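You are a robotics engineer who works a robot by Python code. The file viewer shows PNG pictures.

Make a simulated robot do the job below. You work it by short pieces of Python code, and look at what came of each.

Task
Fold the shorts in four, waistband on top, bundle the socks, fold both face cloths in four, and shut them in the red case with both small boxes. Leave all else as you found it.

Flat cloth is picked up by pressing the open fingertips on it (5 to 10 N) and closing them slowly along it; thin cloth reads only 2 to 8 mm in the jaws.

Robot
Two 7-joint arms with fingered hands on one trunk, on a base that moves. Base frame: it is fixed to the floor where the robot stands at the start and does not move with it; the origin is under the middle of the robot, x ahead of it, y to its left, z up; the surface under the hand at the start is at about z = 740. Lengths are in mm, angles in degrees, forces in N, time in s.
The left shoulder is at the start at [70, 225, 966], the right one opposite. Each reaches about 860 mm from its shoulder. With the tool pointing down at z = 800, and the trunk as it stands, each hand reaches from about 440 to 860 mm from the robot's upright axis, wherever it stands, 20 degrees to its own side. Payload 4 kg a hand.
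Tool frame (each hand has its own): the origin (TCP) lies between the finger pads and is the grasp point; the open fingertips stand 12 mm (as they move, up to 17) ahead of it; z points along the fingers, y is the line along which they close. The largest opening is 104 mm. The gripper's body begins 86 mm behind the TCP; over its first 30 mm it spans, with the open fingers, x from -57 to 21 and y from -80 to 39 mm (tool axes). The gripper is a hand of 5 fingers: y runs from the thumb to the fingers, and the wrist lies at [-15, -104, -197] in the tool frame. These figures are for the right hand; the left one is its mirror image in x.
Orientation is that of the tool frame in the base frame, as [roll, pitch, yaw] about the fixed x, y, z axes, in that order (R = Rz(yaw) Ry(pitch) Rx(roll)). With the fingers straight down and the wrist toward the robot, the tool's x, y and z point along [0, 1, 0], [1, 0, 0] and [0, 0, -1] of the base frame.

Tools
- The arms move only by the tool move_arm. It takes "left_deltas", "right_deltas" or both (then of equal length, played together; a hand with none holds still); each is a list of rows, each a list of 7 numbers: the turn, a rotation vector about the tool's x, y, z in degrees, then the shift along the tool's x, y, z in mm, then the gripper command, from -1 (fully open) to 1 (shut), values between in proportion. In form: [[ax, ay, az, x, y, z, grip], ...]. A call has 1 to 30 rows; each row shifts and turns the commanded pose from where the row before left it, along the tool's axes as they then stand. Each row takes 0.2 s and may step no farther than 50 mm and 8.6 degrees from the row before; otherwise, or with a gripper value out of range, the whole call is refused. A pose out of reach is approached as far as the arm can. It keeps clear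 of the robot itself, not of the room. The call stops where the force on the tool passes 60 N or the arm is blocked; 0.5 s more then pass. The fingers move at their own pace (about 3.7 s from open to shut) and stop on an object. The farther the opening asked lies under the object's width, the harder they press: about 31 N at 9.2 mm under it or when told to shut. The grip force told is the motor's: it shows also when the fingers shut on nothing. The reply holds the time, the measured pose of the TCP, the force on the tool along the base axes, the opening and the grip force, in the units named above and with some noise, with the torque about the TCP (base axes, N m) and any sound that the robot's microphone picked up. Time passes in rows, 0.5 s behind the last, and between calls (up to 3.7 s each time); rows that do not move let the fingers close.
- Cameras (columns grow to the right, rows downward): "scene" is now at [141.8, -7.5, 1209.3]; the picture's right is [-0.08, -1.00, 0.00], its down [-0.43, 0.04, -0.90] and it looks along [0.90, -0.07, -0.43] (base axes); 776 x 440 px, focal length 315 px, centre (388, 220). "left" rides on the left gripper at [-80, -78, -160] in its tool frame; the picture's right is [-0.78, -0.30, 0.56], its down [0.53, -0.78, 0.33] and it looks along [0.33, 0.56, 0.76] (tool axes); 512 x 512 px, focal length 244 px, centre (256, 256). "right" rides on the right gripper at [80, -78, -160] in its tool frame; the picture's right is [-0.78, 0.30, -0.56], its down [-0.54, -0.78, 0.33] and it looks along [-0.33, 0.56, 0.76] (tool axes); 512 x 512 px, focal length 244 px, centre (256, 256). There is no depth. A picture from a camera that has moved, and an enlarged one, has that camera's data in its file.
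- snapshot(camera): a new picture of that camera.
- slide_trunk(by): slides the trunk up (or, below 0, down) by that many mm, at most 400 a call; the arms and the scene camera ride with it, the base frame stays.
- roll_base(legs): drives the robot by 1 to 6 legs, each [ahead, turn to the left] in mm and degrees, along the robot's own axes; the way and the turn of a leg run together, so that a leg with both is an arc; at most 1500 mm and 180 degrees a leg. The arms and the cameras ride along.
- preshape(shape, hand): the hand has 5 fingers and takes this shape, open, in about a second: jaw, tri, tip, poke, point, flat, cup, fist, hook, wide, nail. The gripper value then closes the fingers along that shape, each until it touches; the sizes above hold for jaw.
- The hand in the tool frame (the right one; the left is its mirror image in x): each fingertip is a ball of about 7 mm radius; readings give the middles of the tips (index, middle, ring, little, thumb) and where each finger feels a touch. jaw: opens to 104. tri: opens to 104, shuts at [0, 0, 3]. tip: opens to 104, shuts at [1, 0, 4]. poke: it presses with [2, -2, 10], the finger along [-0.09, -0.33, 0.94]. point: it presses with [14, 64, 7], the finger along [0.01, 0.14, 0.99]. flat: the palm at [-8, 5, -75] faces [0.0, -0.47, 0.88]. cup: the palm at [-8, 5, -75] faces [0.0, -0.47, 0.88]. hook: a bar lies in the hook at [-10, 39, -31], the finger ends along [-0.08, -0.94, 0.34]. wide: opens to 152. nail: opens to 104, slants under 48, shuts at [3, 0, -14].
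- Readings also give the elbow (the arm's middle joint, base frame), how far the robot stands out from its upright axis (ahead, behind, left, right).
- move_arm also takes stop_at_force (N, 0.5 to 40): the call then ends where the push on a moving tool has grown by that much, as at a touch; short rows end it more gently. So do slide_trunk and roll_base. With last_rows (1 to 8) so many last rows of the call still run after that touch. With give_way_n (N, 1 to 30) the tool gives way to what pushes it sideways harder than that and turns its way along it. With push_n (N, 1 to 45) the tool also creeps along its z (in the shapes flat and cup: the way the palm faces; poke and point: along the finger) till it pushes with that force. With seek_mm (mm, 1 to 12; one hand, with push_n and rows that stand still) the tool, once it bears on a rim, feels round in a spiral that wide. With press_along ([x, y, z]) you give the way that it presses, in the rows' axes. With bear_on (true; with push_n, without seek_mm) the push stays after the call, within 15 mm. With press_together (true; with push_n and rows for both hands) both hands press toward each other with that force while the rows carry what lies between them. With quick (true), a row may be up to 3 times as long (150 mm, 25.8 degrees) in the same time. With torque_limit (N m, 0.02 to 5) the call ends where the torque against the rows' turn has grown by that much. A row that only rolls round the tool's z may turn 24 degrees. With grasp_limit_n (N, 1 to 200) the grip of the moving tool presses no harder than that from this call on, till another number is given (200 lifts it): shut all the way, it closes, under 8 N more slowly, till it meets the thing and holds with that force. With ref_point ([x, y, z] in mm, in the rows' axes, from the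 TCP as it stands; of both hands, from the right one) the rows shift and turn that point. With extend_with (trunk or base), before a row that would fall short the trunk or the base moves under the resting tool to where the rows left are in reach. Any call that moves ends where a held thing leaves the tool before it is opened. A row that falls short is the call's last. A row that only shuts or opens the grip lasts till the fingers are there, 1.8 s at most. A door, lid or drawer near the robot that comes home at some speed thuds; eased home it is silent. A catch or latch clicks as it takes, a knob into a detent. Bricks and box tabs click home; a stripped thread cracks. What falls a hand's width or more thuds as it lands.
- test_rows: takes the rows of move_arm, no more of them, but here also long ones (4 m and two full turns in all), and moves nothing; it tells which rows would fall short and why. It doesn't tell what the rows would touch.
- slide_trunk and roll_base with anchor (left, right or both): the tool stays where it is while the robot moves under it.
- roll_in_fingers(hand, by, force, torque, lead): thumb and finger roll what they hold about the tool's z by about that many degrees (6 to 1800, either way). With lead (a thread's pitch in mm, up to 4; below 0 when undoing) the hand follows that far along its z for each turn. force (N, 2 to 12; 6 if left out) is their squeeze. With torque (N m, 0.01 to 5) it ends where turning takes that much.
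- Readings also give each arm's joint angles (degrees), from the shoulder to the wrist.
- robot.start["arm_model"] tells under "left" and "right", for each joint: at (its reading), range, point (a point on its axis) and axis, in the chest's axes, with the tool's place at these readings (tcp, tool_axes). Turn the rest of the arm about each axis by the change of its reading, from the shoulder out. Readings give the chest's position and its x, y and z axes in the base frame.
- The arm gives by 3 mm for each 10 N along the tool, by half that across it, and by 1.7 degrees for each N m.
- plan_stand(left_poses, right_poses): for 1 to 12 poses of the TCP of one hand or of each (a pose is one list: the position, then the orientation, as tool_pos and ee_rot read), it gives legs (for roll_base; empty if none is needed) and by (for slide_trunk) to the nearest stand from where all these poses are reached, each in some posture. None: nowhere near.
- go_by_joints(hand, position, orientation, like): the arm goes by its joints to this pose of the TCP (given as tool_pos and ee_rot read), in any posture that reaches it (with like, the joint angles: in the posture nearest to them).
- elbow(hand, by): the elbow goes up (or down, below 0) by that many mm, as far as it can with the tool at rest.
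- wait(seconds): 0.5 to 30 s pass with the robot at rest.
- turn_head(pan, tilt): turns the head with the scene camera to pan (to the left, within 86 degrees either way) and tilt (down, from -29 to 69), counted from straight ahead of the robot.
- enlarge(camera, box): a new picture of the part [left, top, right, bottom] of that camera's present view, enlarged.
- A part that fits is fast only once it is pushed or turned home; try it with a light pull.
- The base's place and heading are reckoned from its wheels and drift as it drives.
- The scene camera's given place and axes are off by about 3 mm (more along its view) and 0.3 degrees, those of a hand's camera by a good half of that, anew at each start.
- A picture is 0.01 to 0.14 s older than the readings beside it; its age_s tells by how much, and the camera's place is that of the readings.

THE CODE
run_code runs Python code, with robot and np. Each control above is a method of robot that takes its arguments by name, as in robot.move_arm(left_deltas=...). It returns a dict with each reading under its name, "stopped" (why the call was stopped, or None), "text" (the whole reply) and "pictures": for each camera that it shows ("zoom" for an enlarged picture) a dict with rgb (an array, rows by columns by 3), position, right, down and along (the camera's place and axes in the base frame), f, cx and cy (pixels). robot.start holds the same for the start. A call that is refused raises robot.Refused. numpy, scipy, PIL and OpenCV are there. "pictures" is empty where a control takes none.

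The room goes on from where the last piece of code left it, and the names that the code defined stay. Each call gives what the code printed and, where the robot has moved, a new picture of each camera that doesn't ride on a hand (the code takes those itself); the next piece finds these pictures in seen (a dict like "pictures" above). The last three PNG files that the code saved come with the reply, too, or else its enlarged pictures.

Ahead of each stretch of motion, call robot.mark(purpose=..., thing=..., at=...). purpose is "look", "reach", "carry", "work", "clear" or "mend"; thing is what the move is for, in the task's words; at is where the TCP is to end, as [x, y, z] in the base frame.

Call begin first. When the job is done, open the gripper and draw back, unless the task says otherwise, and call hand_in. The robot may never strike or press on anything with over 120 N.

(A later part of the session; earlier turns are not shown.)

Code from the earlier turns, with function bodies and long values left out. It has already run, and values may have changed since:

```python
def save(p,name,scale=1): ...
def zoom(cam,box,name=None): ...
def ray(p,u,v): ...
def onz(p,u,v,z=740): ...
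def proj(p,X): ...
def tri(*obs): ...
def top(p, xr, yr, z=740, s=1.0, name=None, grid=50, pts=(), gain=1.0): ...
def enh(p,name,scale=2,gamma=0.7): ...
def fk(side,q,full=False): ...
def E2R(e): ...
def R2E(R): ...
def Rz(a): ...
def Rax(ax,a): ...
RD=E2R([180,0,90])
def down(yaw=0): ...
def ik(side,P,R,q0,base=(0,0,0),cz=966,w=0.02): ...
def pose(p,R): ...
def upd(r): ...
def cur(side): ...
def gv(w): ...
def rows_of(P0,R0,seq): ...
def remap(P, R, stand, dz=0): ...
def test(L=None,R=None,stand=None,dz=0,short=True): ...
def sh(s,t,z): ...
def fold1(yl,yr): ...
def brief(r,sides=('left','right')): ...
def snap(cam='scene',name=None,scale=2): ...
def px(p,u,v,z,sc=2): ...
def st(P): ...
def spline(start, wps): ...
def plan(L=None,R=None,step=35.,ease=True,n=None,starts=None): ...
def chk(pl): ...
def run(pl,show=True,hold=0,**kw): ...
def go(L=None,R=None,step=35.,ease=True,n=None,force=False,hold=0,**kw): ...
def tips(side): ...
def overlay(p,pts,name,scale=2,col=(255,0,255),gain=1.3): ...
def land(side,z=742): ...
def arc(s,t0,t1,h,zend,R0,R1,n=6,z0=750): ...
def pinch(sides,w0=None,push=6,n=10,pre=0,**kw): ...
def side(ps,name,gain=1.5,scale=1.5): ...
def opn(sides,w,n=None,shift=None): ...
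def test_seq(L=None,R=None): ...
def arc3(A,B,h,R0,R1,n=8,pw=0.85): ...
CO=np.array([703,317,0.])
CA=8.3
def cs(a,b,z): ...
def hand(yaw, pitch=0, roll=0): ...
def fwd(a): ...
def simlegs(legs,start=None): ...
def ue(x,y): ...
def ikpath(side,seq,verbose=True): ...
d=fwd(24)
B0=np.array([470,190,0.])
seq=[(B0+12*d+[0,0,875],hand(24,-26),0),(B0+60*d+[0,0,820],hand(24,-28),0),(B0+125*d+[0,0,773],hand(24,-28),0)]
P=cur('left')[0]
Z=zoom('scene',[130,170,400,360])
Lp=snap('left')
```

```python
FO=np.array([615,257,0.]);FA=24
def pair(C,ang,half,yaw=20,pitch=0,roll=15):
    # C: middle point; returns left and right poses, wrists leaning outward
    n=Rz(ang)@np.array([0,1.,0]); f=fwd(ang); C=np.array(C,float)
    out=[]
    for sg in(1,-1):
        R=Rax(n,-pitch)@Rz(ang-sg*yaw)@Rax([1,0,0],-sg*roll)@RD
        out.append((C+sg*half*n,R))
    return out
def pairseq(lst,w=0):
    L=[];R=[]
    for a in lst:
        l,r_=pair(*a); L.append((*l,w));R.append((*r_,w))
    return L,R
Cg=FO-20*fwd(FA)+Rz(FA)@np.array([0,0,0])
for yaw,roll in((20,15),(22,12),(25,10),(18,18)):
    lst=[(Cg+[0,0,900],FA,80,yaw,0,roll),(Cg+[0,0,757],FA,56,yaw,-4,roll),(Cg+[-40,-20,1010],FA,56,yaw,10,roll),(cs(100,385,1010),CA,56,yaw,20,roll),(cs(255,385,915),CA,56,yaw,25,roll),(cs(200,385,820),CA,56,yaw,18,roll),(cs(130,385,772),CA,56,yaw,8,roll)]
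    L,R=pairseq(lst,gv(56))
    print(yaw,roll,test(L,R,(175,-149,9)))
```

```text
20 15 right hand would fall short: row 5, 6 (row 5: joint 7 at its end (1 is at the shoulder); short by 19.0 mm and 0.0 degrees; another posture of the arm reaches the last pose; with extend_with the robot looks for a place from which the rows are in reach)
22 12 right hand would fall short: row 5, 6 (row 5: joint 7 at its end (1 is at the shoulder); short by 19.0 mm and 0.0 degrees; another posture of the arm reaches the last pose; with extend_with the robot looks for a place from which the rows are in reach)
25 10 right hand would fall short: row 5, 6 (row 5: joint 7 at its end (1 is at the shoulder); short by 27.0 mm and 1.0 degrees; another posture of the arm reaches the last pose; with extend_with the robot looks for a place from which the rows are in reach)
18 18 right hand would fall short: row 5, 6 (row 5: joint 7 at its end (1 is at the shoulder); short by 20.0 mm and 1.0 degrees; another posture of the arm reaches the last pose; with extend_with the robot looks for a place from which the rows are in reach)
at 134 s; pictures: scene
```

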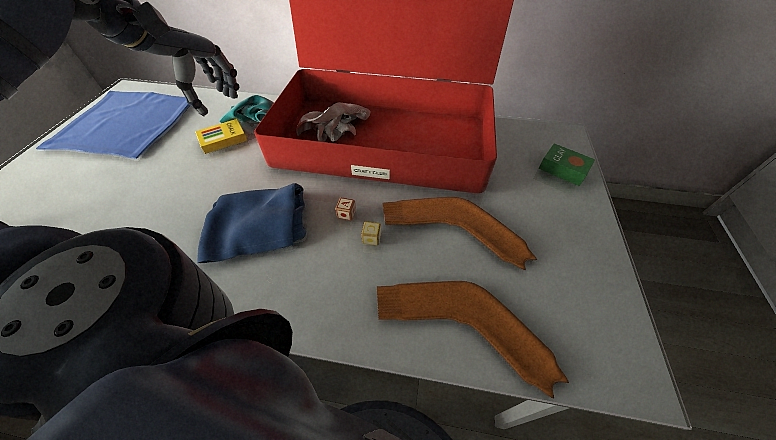

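```python
for stand in ((175,-149,9),(185,-147,12),(185,-147,9)):
  for a0,p0 in((240,25),(240,35),(255,35),(225,25)):
    yaw,roll=18,15
    lst=[(Cg+[0,0,900],FA,80,yaw,0,roll),(Cg+[0,0,757],FA,56,yaw,-4,roll),(Cg+[-40,-20,1010],FA,56,yaw,10,roll),(cs(100,385,1010),CA,56,yaw,20,roll),(cs(a0,385,915),CA,56,yaw,p0,roll),(cs(a0-55,385,820),CA,56,yaw,p0-10,roll),(cs(125,385,772),CA,56,yaw,8,roll)]
    L,R=pairseq(lst,gv(56))
    print(stand,a0,p0,test(L,R,stand)[:150])
```

```text
(175, -149, 9) 240 25 every row is in reach
(175, -149, 9) 240 35 every row is in reach
(175, -149, 9) 255 35 every row is in reach
(175, -149, 9) 225 25 every row is in reach
(185, -147, 12) 240 25 every row is in reach
(185, -147, 12) 240 35 every row is in reach
(185, -147, 12) 255 35 every row is in reach
(185, -147, 12) 225 25 every row is in reach
(185, -147, 9) 240 25 every row is in reach
(185, -147, 9) 240 35 every row is in reach
(185, -147, 9) 255 35 every row is in reach
(185, -147, 9) 225 25 every row is in reach
at 134 s; pictures: scene
```

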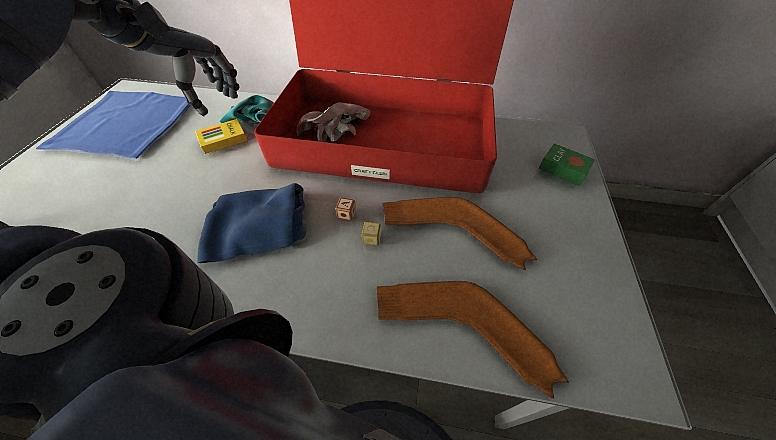

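```python
legs=[[0,42],[55,-14]]; print(simlegs(legs))
robot.mark(purpose="reach", thing="folded shorts", at=list(Cg+[0,0,757]))
brief(robot.roll_base(legs=legs))
brief(robot.turn_head(pan=15,tilt=55),())
S=snap('scene','s.png')
top(S,(380,760),(-50,420),z=755,s=2.2,name='t1.png',gain=1.5)
```

```text
[ 178.7 -151.3   11.1]
t 138.2 stopped: None base [175.7, -156.3, 10.9] chest z 1069.5
  left pos [415.6, 503.8, 960.8] rot [-179.7, -0.2, 107.7] F [1.1, 0.2, -0.6] w 49.7 gf 0.0 elbow [39.0, 368.0, 1073.0] q [91.1, 112.1, -74.8, 103.3, 94.3, -69.2, -1.8]
  right pos [700.3, -320.9, 1000.9] rot [179.9, -0.1, 106.7] F [0.2, -0.9, -0.4] w 60.6 gf 0.0 elbow [473.0, -632.0, 1108.0] q [105.1, 69.2, -81.5, 122.8, -100.8, 81.3, -131.1]
t 139.5 stopped: None base [175.7, -156.3, 10.9] chest z 1069.5
at 139 s; pictures: scene, s.png, t1.png
```

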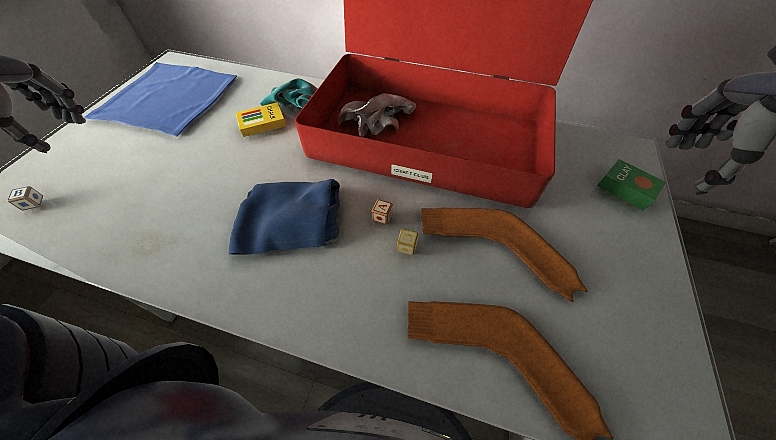

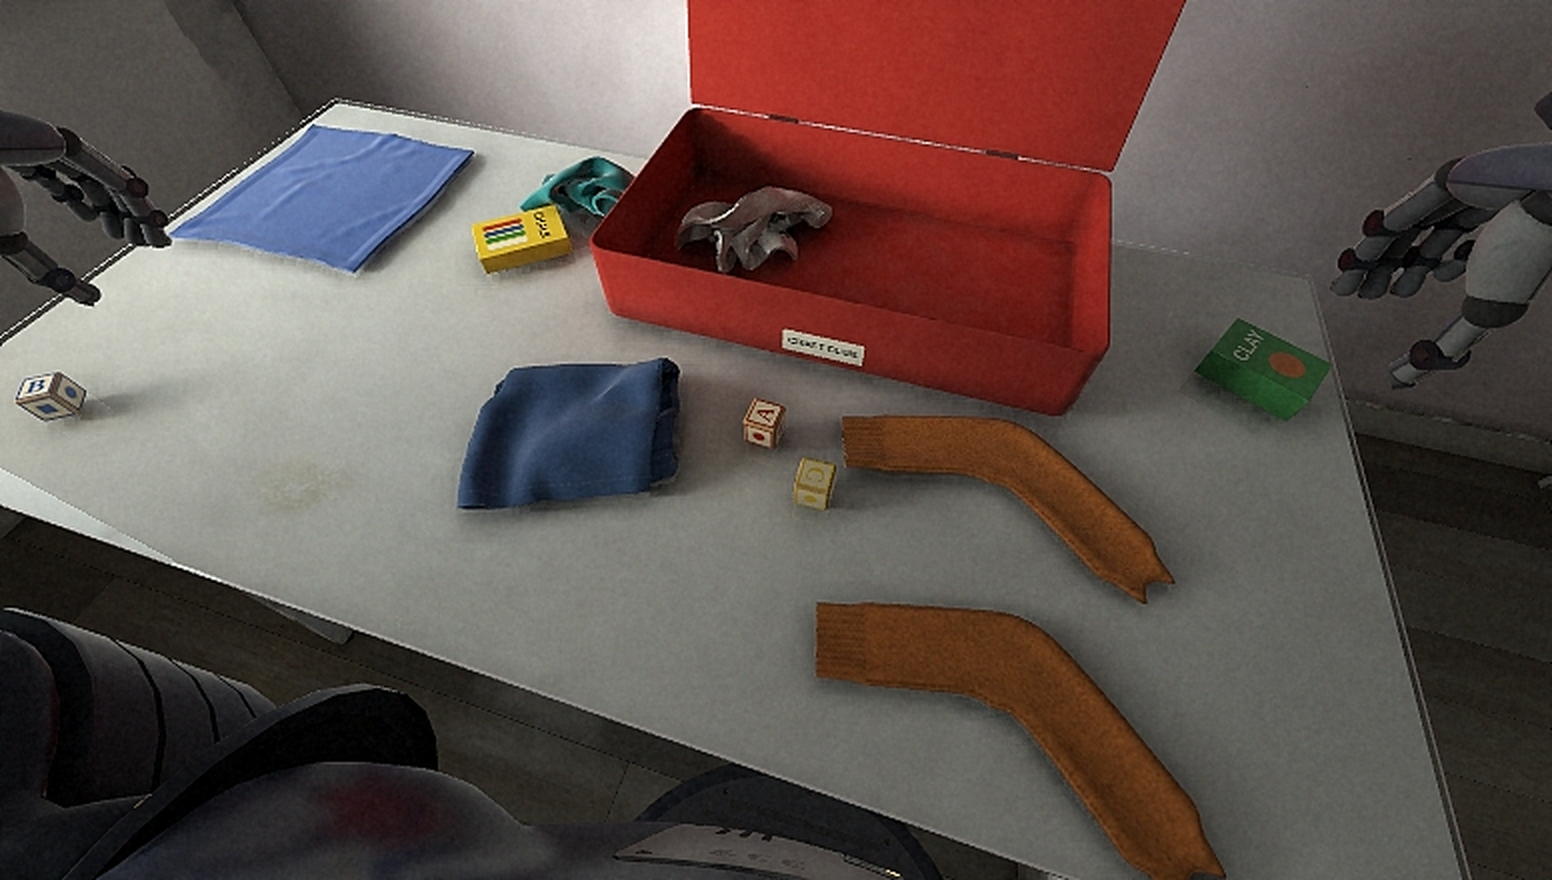

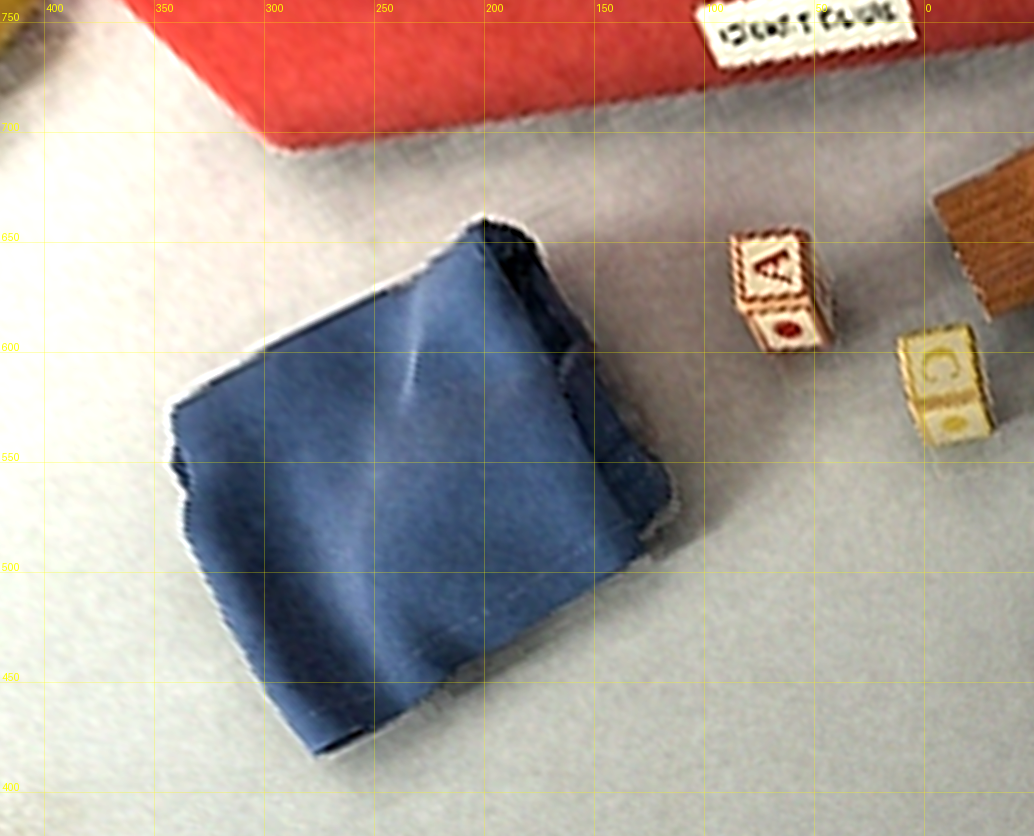

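```python
FO=np.array([613,258,0.]); Cg=FO-19*fwd(FA)
YW,RO,HF=18,12,55
L,R=pairseq([(Cg+[-15,-5,890],FA,95,YW,0,RO),(Cg+[0,0,815],FA,HF+2,YW,-4,RO),(Cg+[0,0,769],FA,HF,YW,-4,RO)],58)
r=go(L,R,step=35)
if r:
    Z=zoom('scene',[150,100,420,290]); enh(Z,'z1.png',2,0.6)
    overlay(snap('left'),land('left'),'l.png');overlay(snap('right'),land('right'),'r.png')
```

```text
t 144.1 stopped: None base [175.7, -156.3, 10.9] chest z 1068.8
  left pos [573.2, 300.8, 768.7] rot [-176.3, 13.1, 96.8] F [1.0, 0.2, -1.3] w 56.4 gf 0.1 elbow [184.0, 411.0, 1054.0] q [71.4, 85.3, -89.7, 110.7, 78.7, -38.2, 28.3]
  right pos [617.4, 199.6, 768.6] rot [-175.9, -13.0, 131.4] F [-0.2, -0.1, 0.3] w 58.5 gf 0.0 elbow [575.0, -214.0, 997.0] q [77.2, -12.2, -93.3, 66.9, -122.1, 55.2, -119.1]
  > left joints allow a turn about the tool's z of: [180.0, -150.0]
  > right joints allow a turn about the tool's z of: [20.0, -30.0]
at 144 s; pictures: scene, z1.png, l.png, r.png
```

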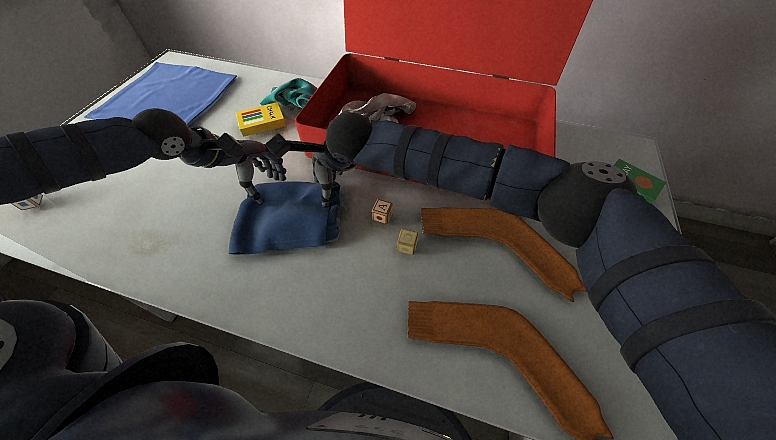

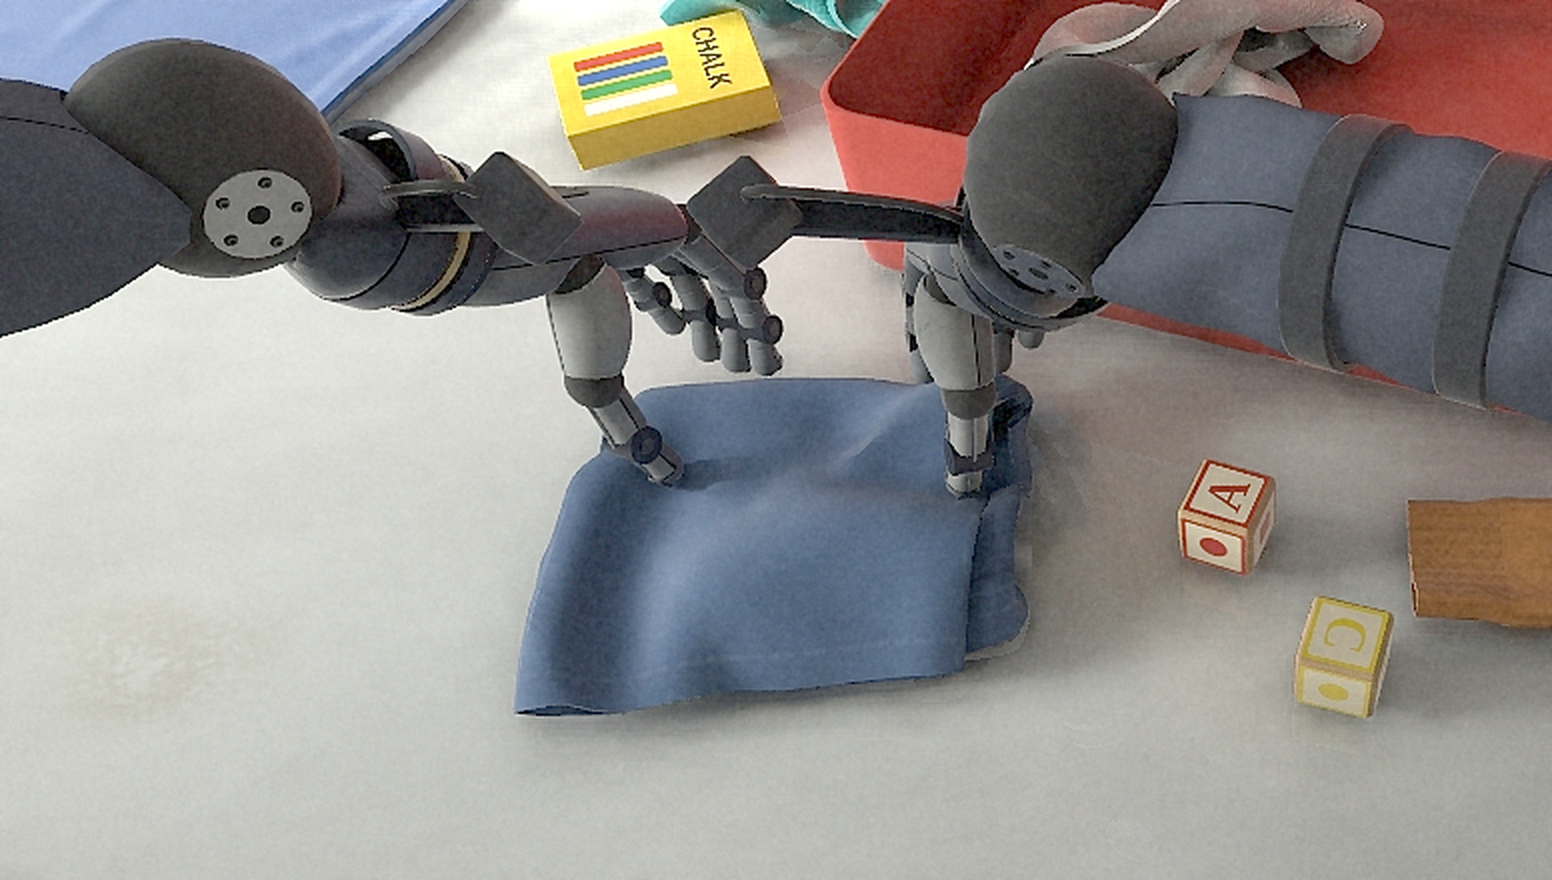

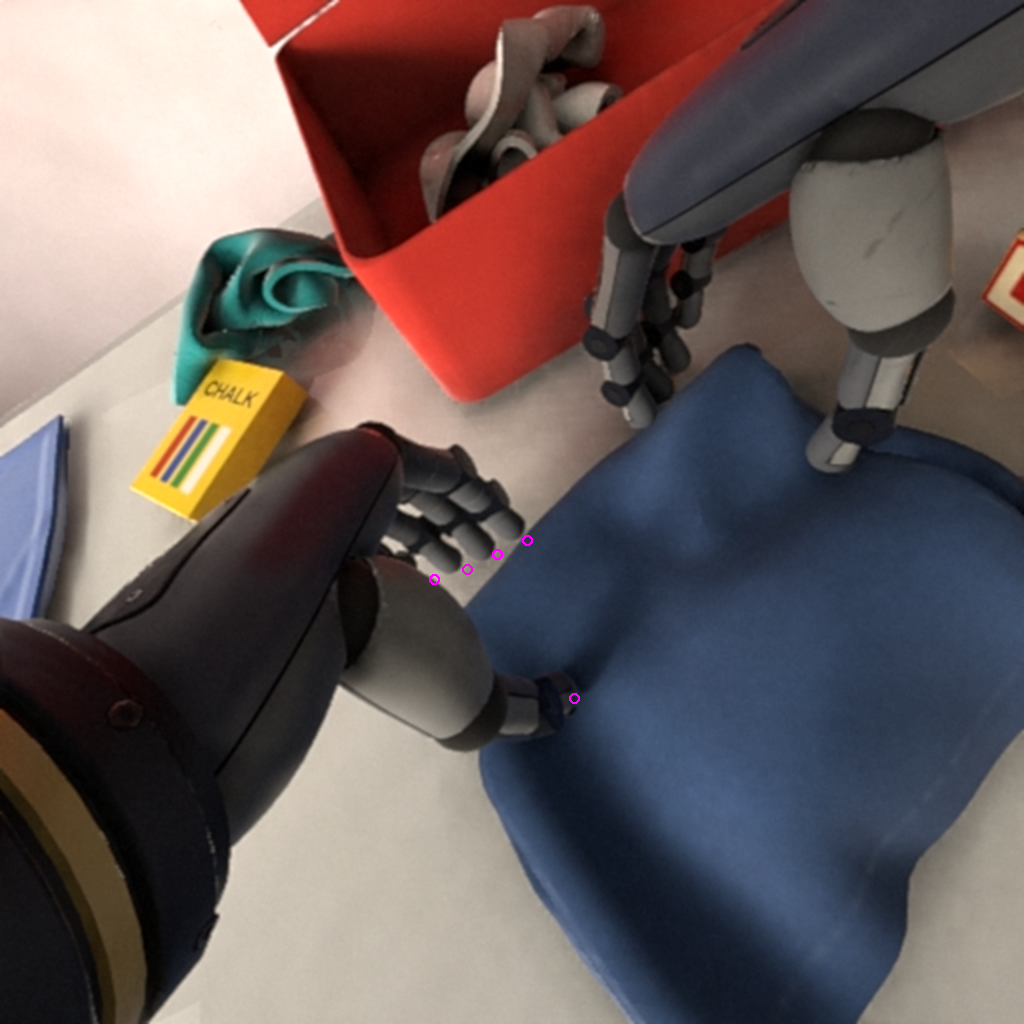

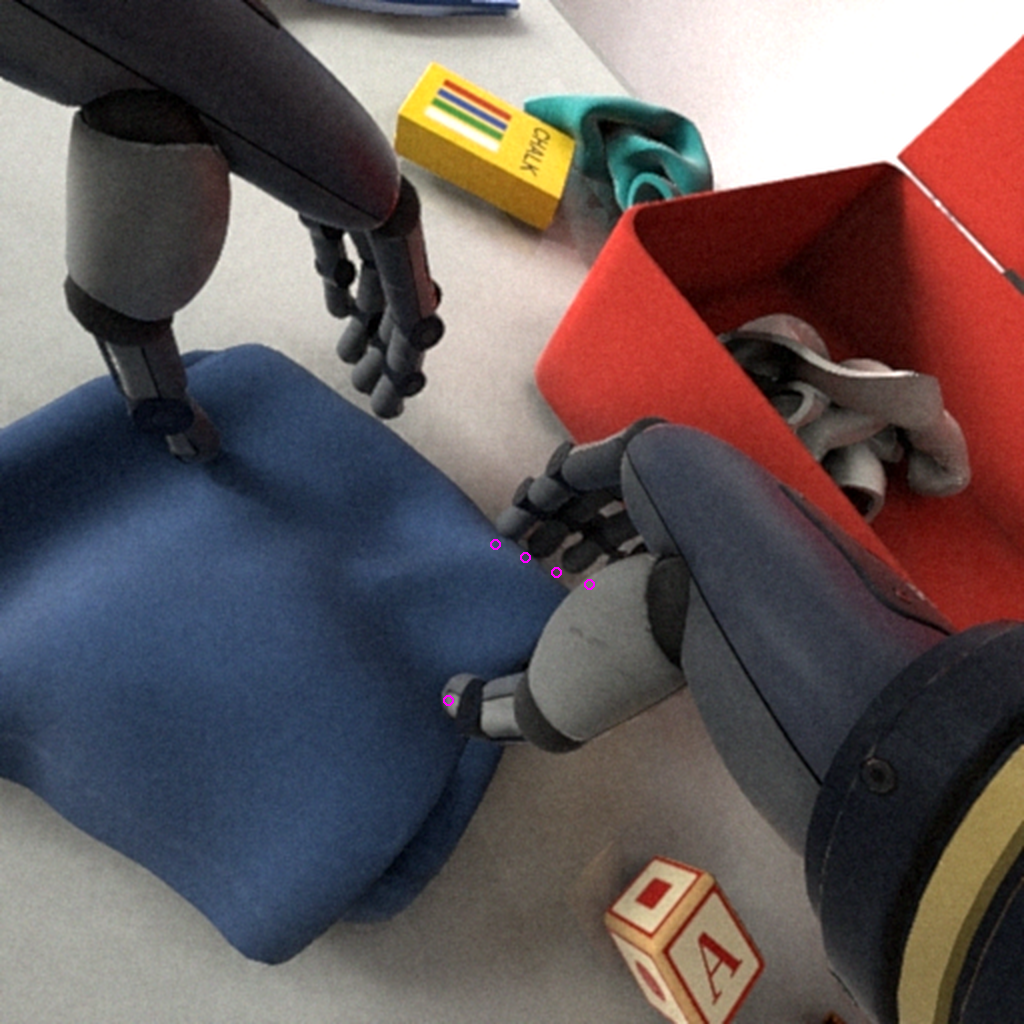

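```python
r=pinch(('left','right'),pre=6,push=6,n=11,grasp_limit_n=16)
side([zoom('left',[160,160,420,420]),zoom('right',[92,160,352,420])],'h.png',gain=1.4)
```

```text
t 150.0 stopped: None base [175.7, -156.3, 10.9] chest z 1068.8
  left pos [573.4, 296.1, 755.7] rot [-176.5, 13.1, 96.8] F [3.1, -0.7, 6.1] w 14.3 gf 16.2 elbow [189.0, 411.0, 1051.0] q [69.7, 84.4, -90.3, 110.4, 76.3, -36.1, 30.0]
  right pos [613.0, 202.4, 756.3] rot [-176.2, -13.4, 131.3] F [0.4, 1.9, 7.4] w 16.1 gf 16.1 elbow [572.0, -211.0, 990.0] q [75.9, -12.9, -94.3, 66.0, -123.3, 53.9, -118.2]
  > left_mean force: [1.91, -0.17, 4.67]
  > left_touch: [-, -, [30.9, 9.1, 8.3], -, -]
  > right_mean force: [0.24, 1.32, 4.75]
  > right_touch: [-, -, [-32.0, 10.1, 7.5], -, -]
  > left joints allow a turn about the tool's z of: [180.0, -150.0]
  > right joints allow a turn about the tool's z of: [20.0, -30.0]
   left [[-6.7, 14.4, 3.6], [11.1, 13.2, 3.0], [27.9, 10.2, 0.4], [43.4, 11.3, -12.5], [-2.6, -8.1, -0.2]]
   right [[6.1, 14.6, 3.5], [-11.3, 16.5, 3.2], [-28.5, 11.7, -0.3], [-43.1, 12.7, -12.9], [2.2, -7.2, 1.1]]
at 150 s; pictures: scene, h.png
```

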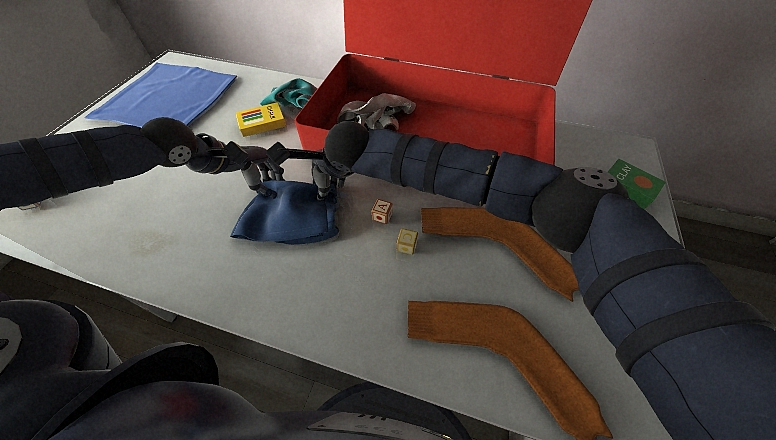

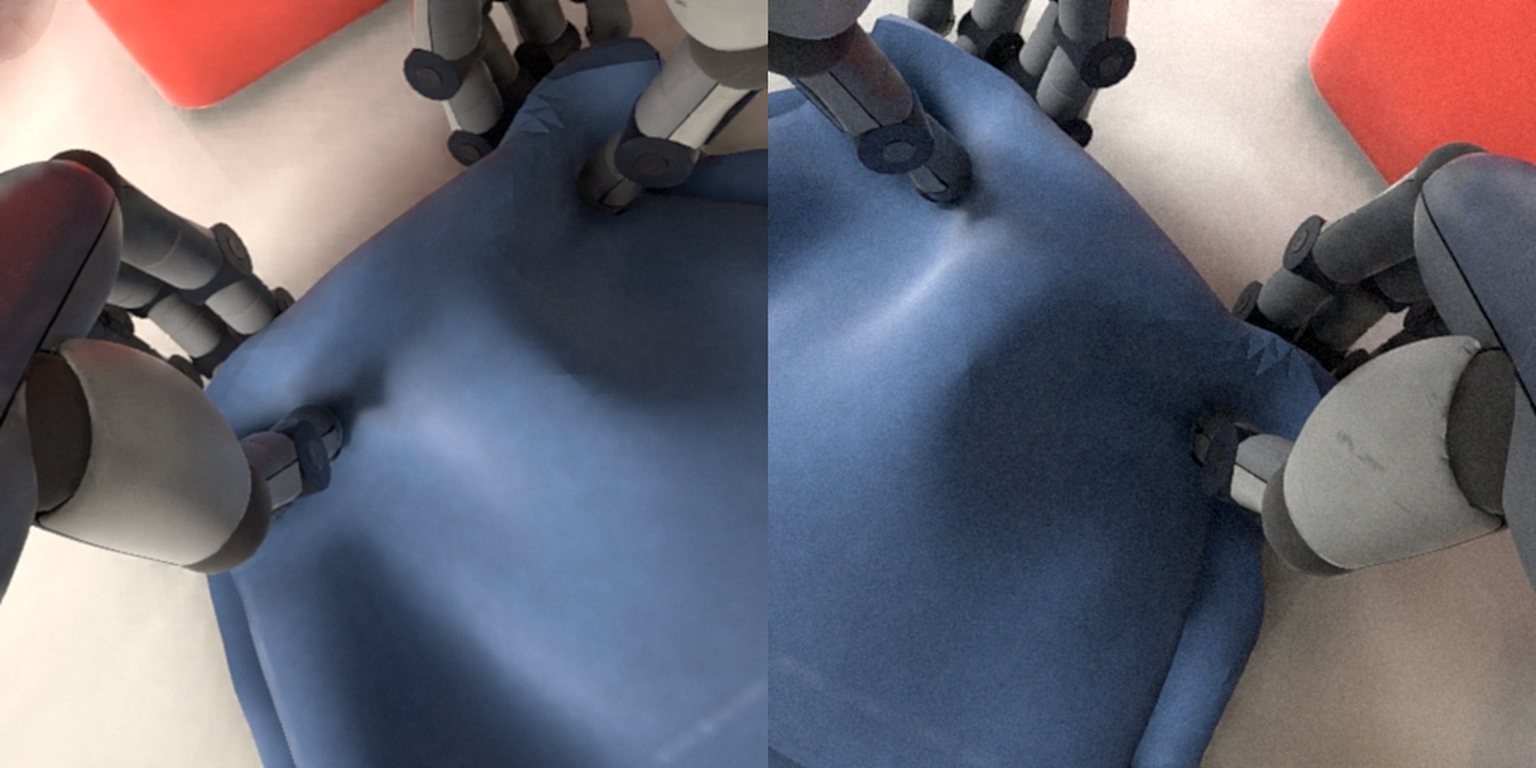

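```python
HF=52
lst=[(Cg+[-35,-15,850],FA,HF,YW,2,RO),(Cg+[-30,-40,1000],FA,HF,YW,10,RO),(cs(40,370,1020),CA,HF,YW,20,RO),(cs(200,385,1005),CA,HF,YW,28,RO)]
lst2=[(cs(245,385,925),CA,HF,YW,32,RO),(cs(195,385,820),CA,HF,YW,22,RO),(cs(125,385,772),CA,HF,YW,8,RO)]
L,R=pairseq(lst+lst2); print(test(L,R))
L,R=pairseq(lst)
robot.mark(purpose="carry", thing="folded shorts", at=list(cs(125,385,772)))
r=go(L,R,step=32)
if r:
    S=snap('scene','s.png')
    side([snap('left'),snap('right')],'h.png',gain=1.4)
```

```text
every row is in reach
t 158.2 stopped: None base [175.7, -156.3, 10.9] chest z 1069.3
  left pos [950.1, 16.5, 998.8] rot [153.8, 2.7, 76.8] F [1.1, -3.7, -1.4] w 9.4 gf 16.3 elbow [506.0, 213.0, 1068.0] q [88.8, 16.1, -74.9, 58.1, 60.1, -41.4, 26.2]
  right pos [964.7, -87.6, 1002.0] rot [153.8, -2.2, 119.8] F [-0.2, 2.2, -0.2] w 4.9 gf 15.6 elbow [611.0, -425.0, 1103.0] q [96.3, 25.5, -89.6, 66.0, -117.3, 37.7, -142.1]
  > left joints allow a turn about the tool's z of: [40.0, -80.0]
  > right joints allow a turn about the tool's z of: [90.0, -10.0]
at 159 s; pictures: scene, s.png, h.png
```

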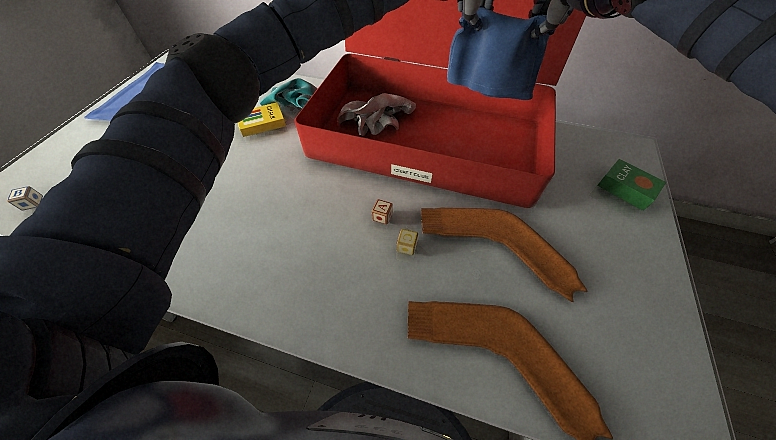

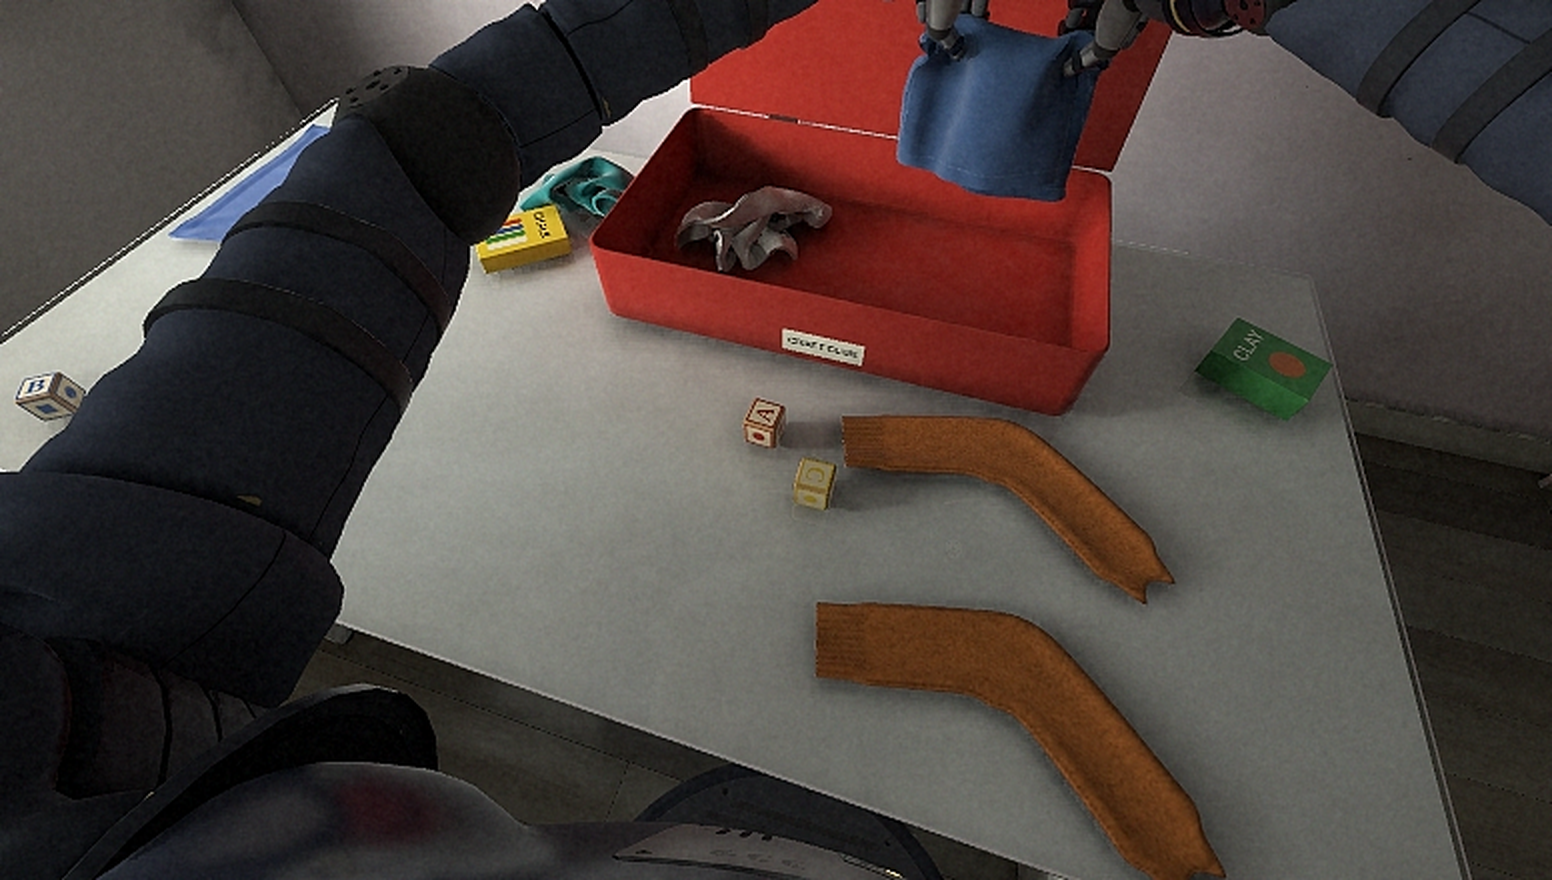

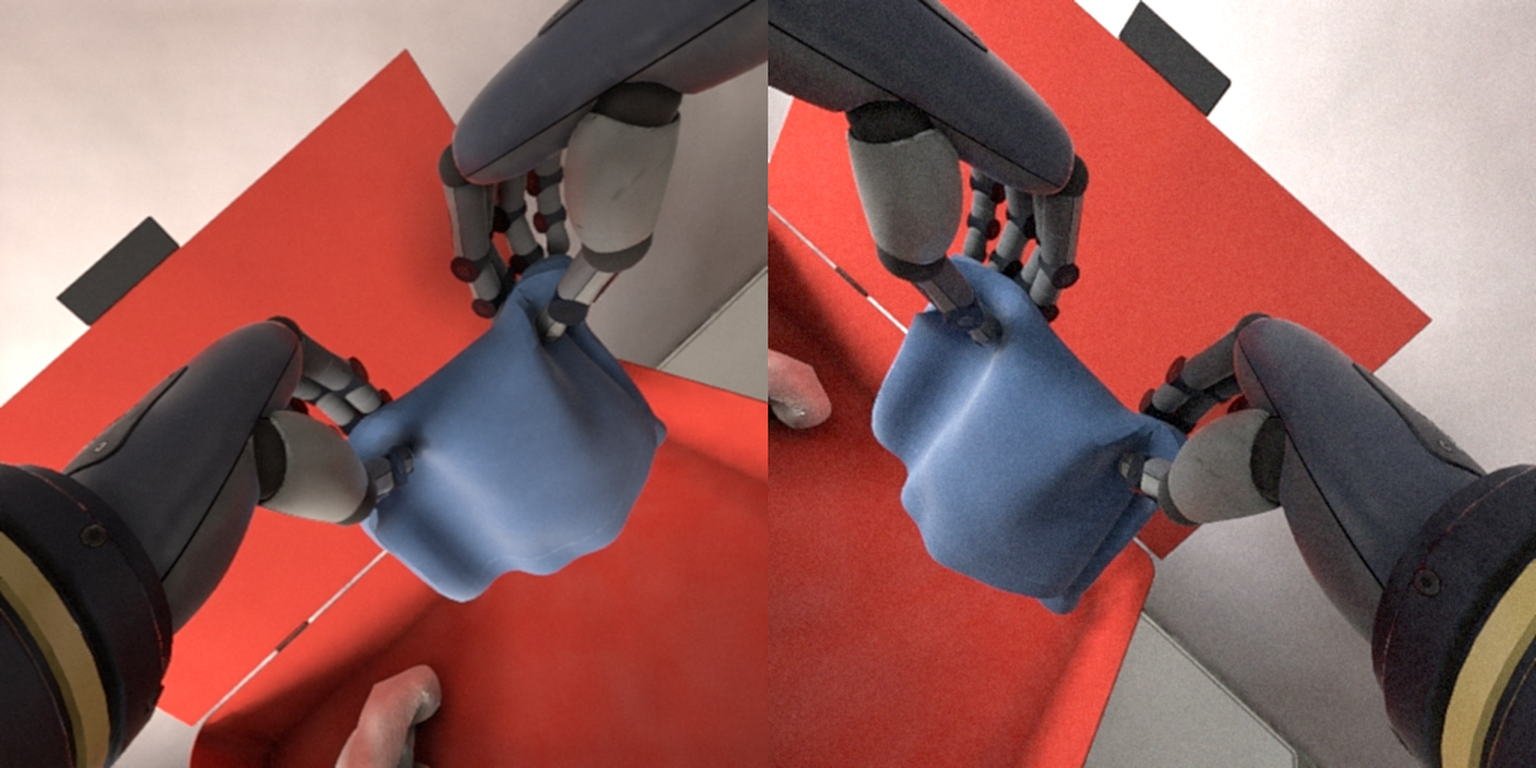

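```python
def ab(P): q=Rz(-CA)@(np.array(P)-CO); return np.array([q[0],-q[1],q[2]]).round()
Lp=snap('left');Rp=snap('right')
a=tri((Lp,666/1.5,430/1.5),(Rp,(1062-768)/1.5,613/1.5),(S,1064/2,197/2));print(a,ab(a[0]))
a=tri((Lp,462/1.5,601/1.5),(Rp,(908-768)/1.5,500/1.5),(S,935/2,172/2));print(a,ab(a[0]))
print('rim corners',[ab(px(S,u,v,838)) for u,v in((594,243),(697,108),(1112,176),(1103,353))])
```

```text
(array([ 963.7, -125.9,  865.3]), [0.5, 2.1, 2.6]) [194. 476. 865.]
(array([928.8,  16.1, 880.3]), [32.3, 22.4, 10.0]) [180. 330. 880.]
rim corners [array([  4.,  11., 838.]), array([296.,  13., 838.]), array([300., 538., 838.]), array([  2., 533., 838.])]
at 160 s; pictures: none, as the robot has not moved
```

```python
lst2=[(cs(238,385,905),CA,HF,YW,32,RO),(cs(222,385,865),CA,HF,YW,29,RO),(cs(175,385,808),CA,HF,YW,20,RO),(cs(118,385,772),CA,HF,YW,10,RO)]
L,R=pairseq(lst2)
r=go(L,R,step=18)
if r:
    S=snap('scene','s.png')
    side([snap('left'),snap('right')],'h.png',gain=1.4)
```

```text
t 163.8 stopped: None base [175.7, -156.3, 10.9] chest z 1068.8
  left pos [868.5, 5.7, 773.2] rot [169.9, 8.5, 78.8] F [-0.3, -2.3, -0.1] w 2.6 gf 15.6 elbow [478.0, 235.0, 969.0] q [70.9, 20.8, -79.4, 67.9, 54.1, -41.5, 36.2]
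  right pos [883.8, -96.5, 773.3] rot [170.0, -8.8, 118.0] F [1.1, 2.9, 2.5] w 1.3 gf 16.0 elbow [602.0, -443.0, 1008.0] q [78.5, 28.6, -93.4, 74.0, -124.4, 36.2, -131.0]
  > left joints allow a turn about the tool's z of: [60.0, -90.0]
  > right joints allow a turn about the tool's z of: [100.0, -10.0]
at 164 s; pictures: scene, s.png, h.png
```

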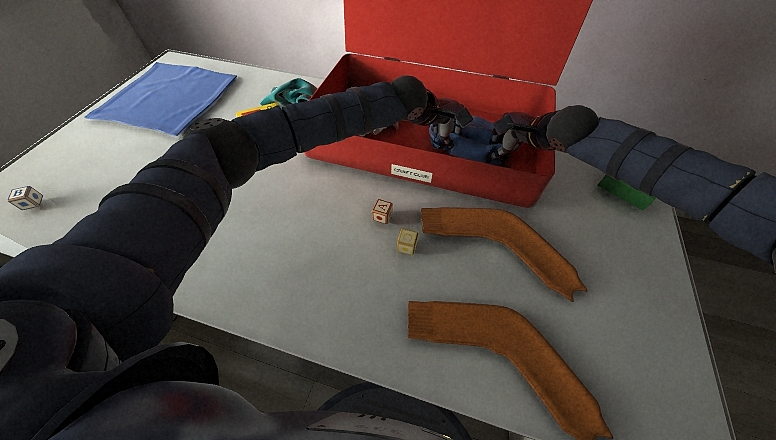

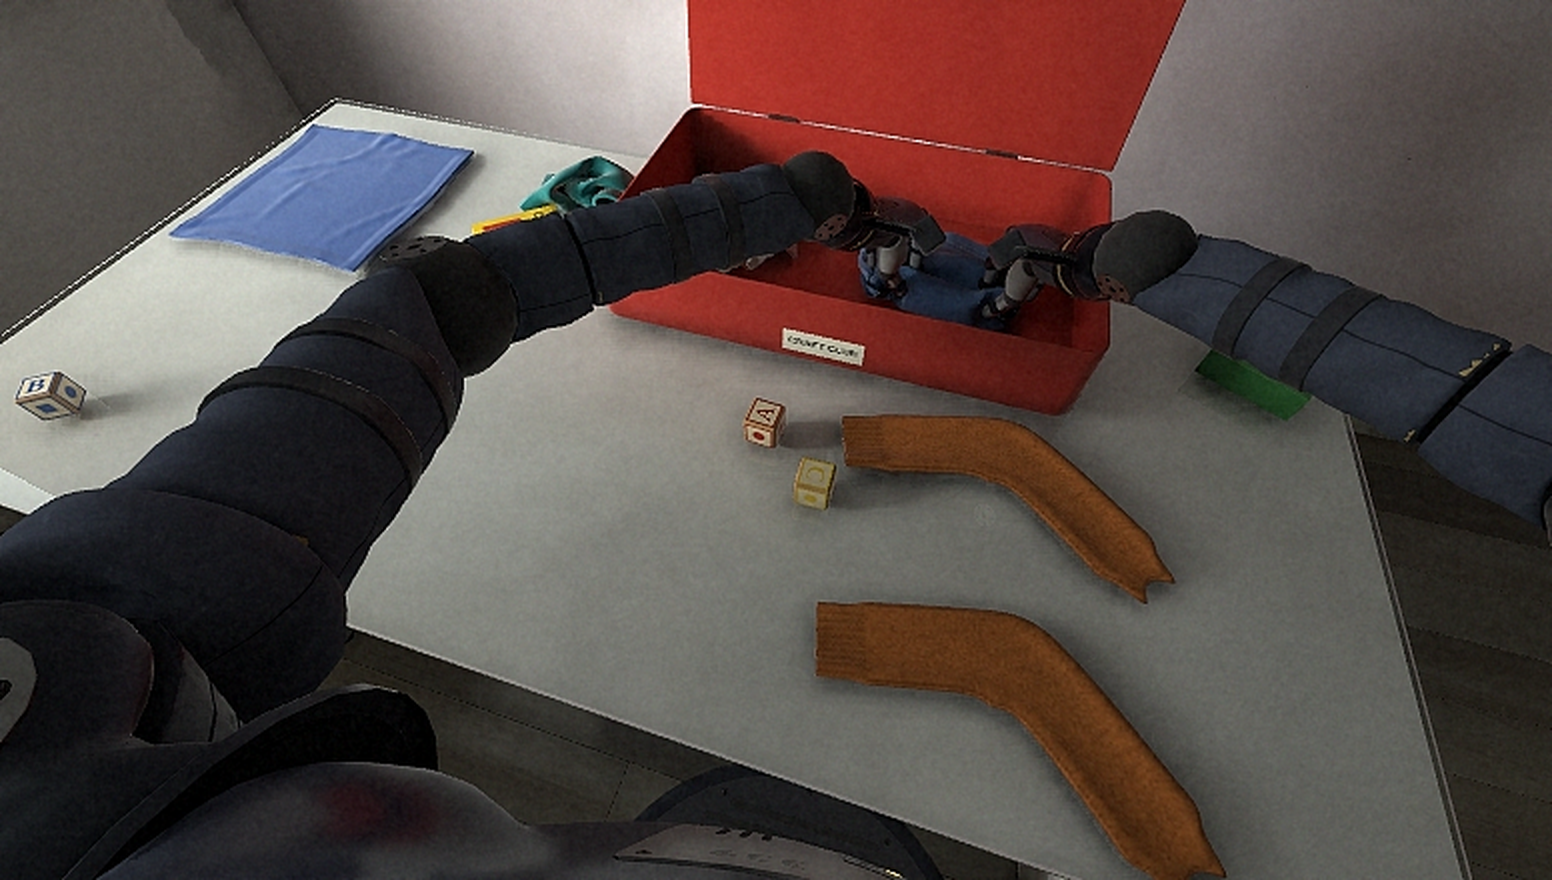

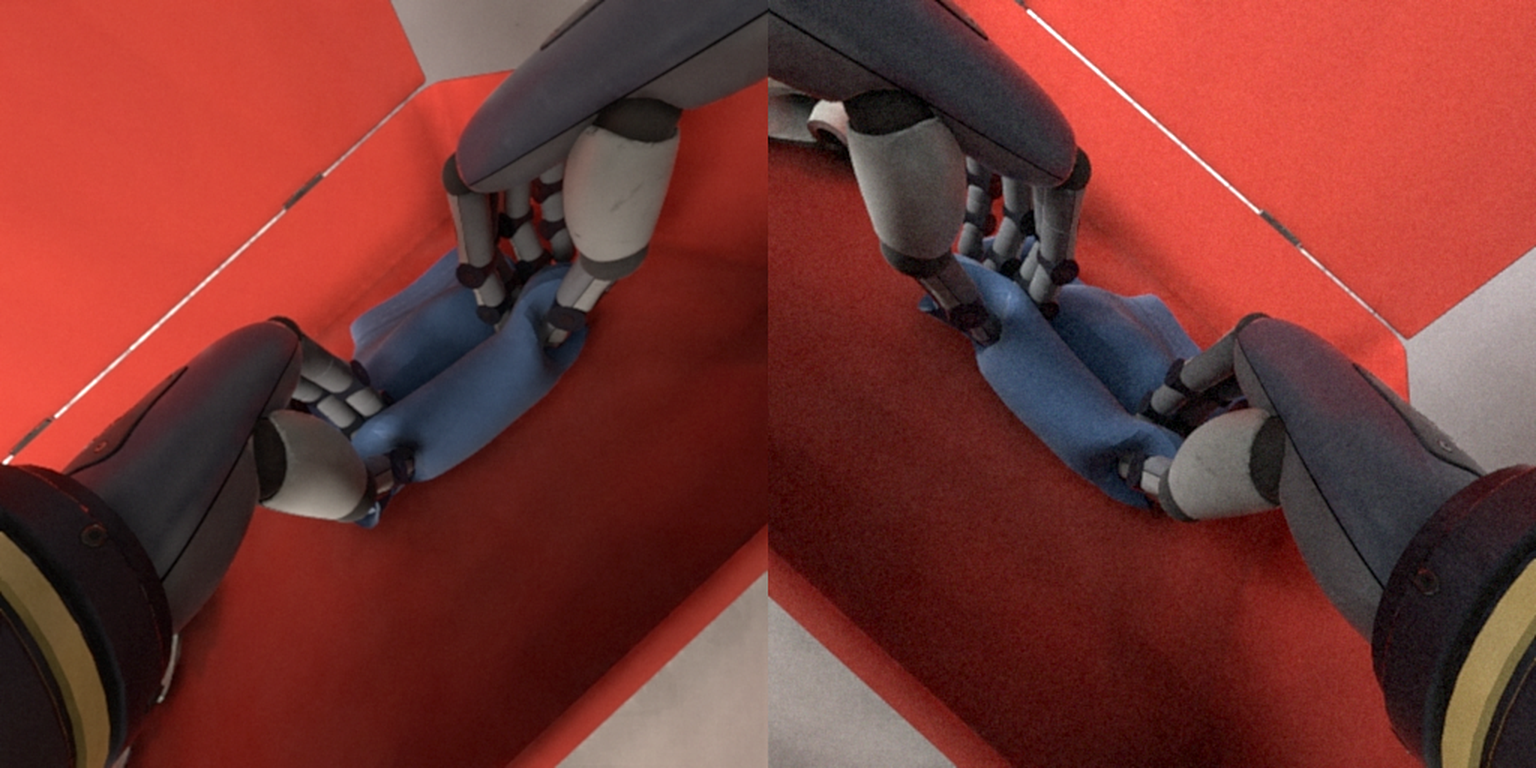

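```python
robot.mark(purpose="clear", thing="folded shorts", at=list(cs(-60,385,990)))
r=opn(('left','right'),40)
L,R=pairseq([(cs(105,385,815),CA,HF+3,YW,10,RO),(cs(85,385,900),CA,HF+30,YW,8,RO),(cs(-60,400,990),CA,190,YW,0,0)],46)
r=go(L,R,step=30)
Zc=zoom('scene',[370,70,570,200]); enh(Zc,'z1.png',2,0.6)
side([snap('left'),snap('right')],'h.png',gain=1.4)
```

```text
t 168.5 stopped: None base [175.7, -156.3, 10.9] chest z 1069.0
  left pos [674.5, 101.2, 990.2] rot [-180.0, 0.3, 79.9] F [0.6, -2.1, -0.6] w 45.5 gf 0.1 elbow [382.0, 358.0, 1087.0] q [93.0, 49.4, -71.8, 111.5, 75.2, -80.1, 41.2]
  right pos [728.3, -274.7, 989.7] rot [179.7, -0.1, 116.4] F [-0.2, 1.0, -0.3] w 45.5 gf 0.1 elbow [505.0, -606.0, 1115.0] q [104.8, 61.9, -85.5, 116.3, -100.1, 73.9, -138.3]
  > left joints allow a turn about the tool's z of: [180.0, -160.0]
  > right joints allow a turn about the tool's z of: [330.0, -20.0]
at 168 s; pictures: scene, z1.png, h.png
```

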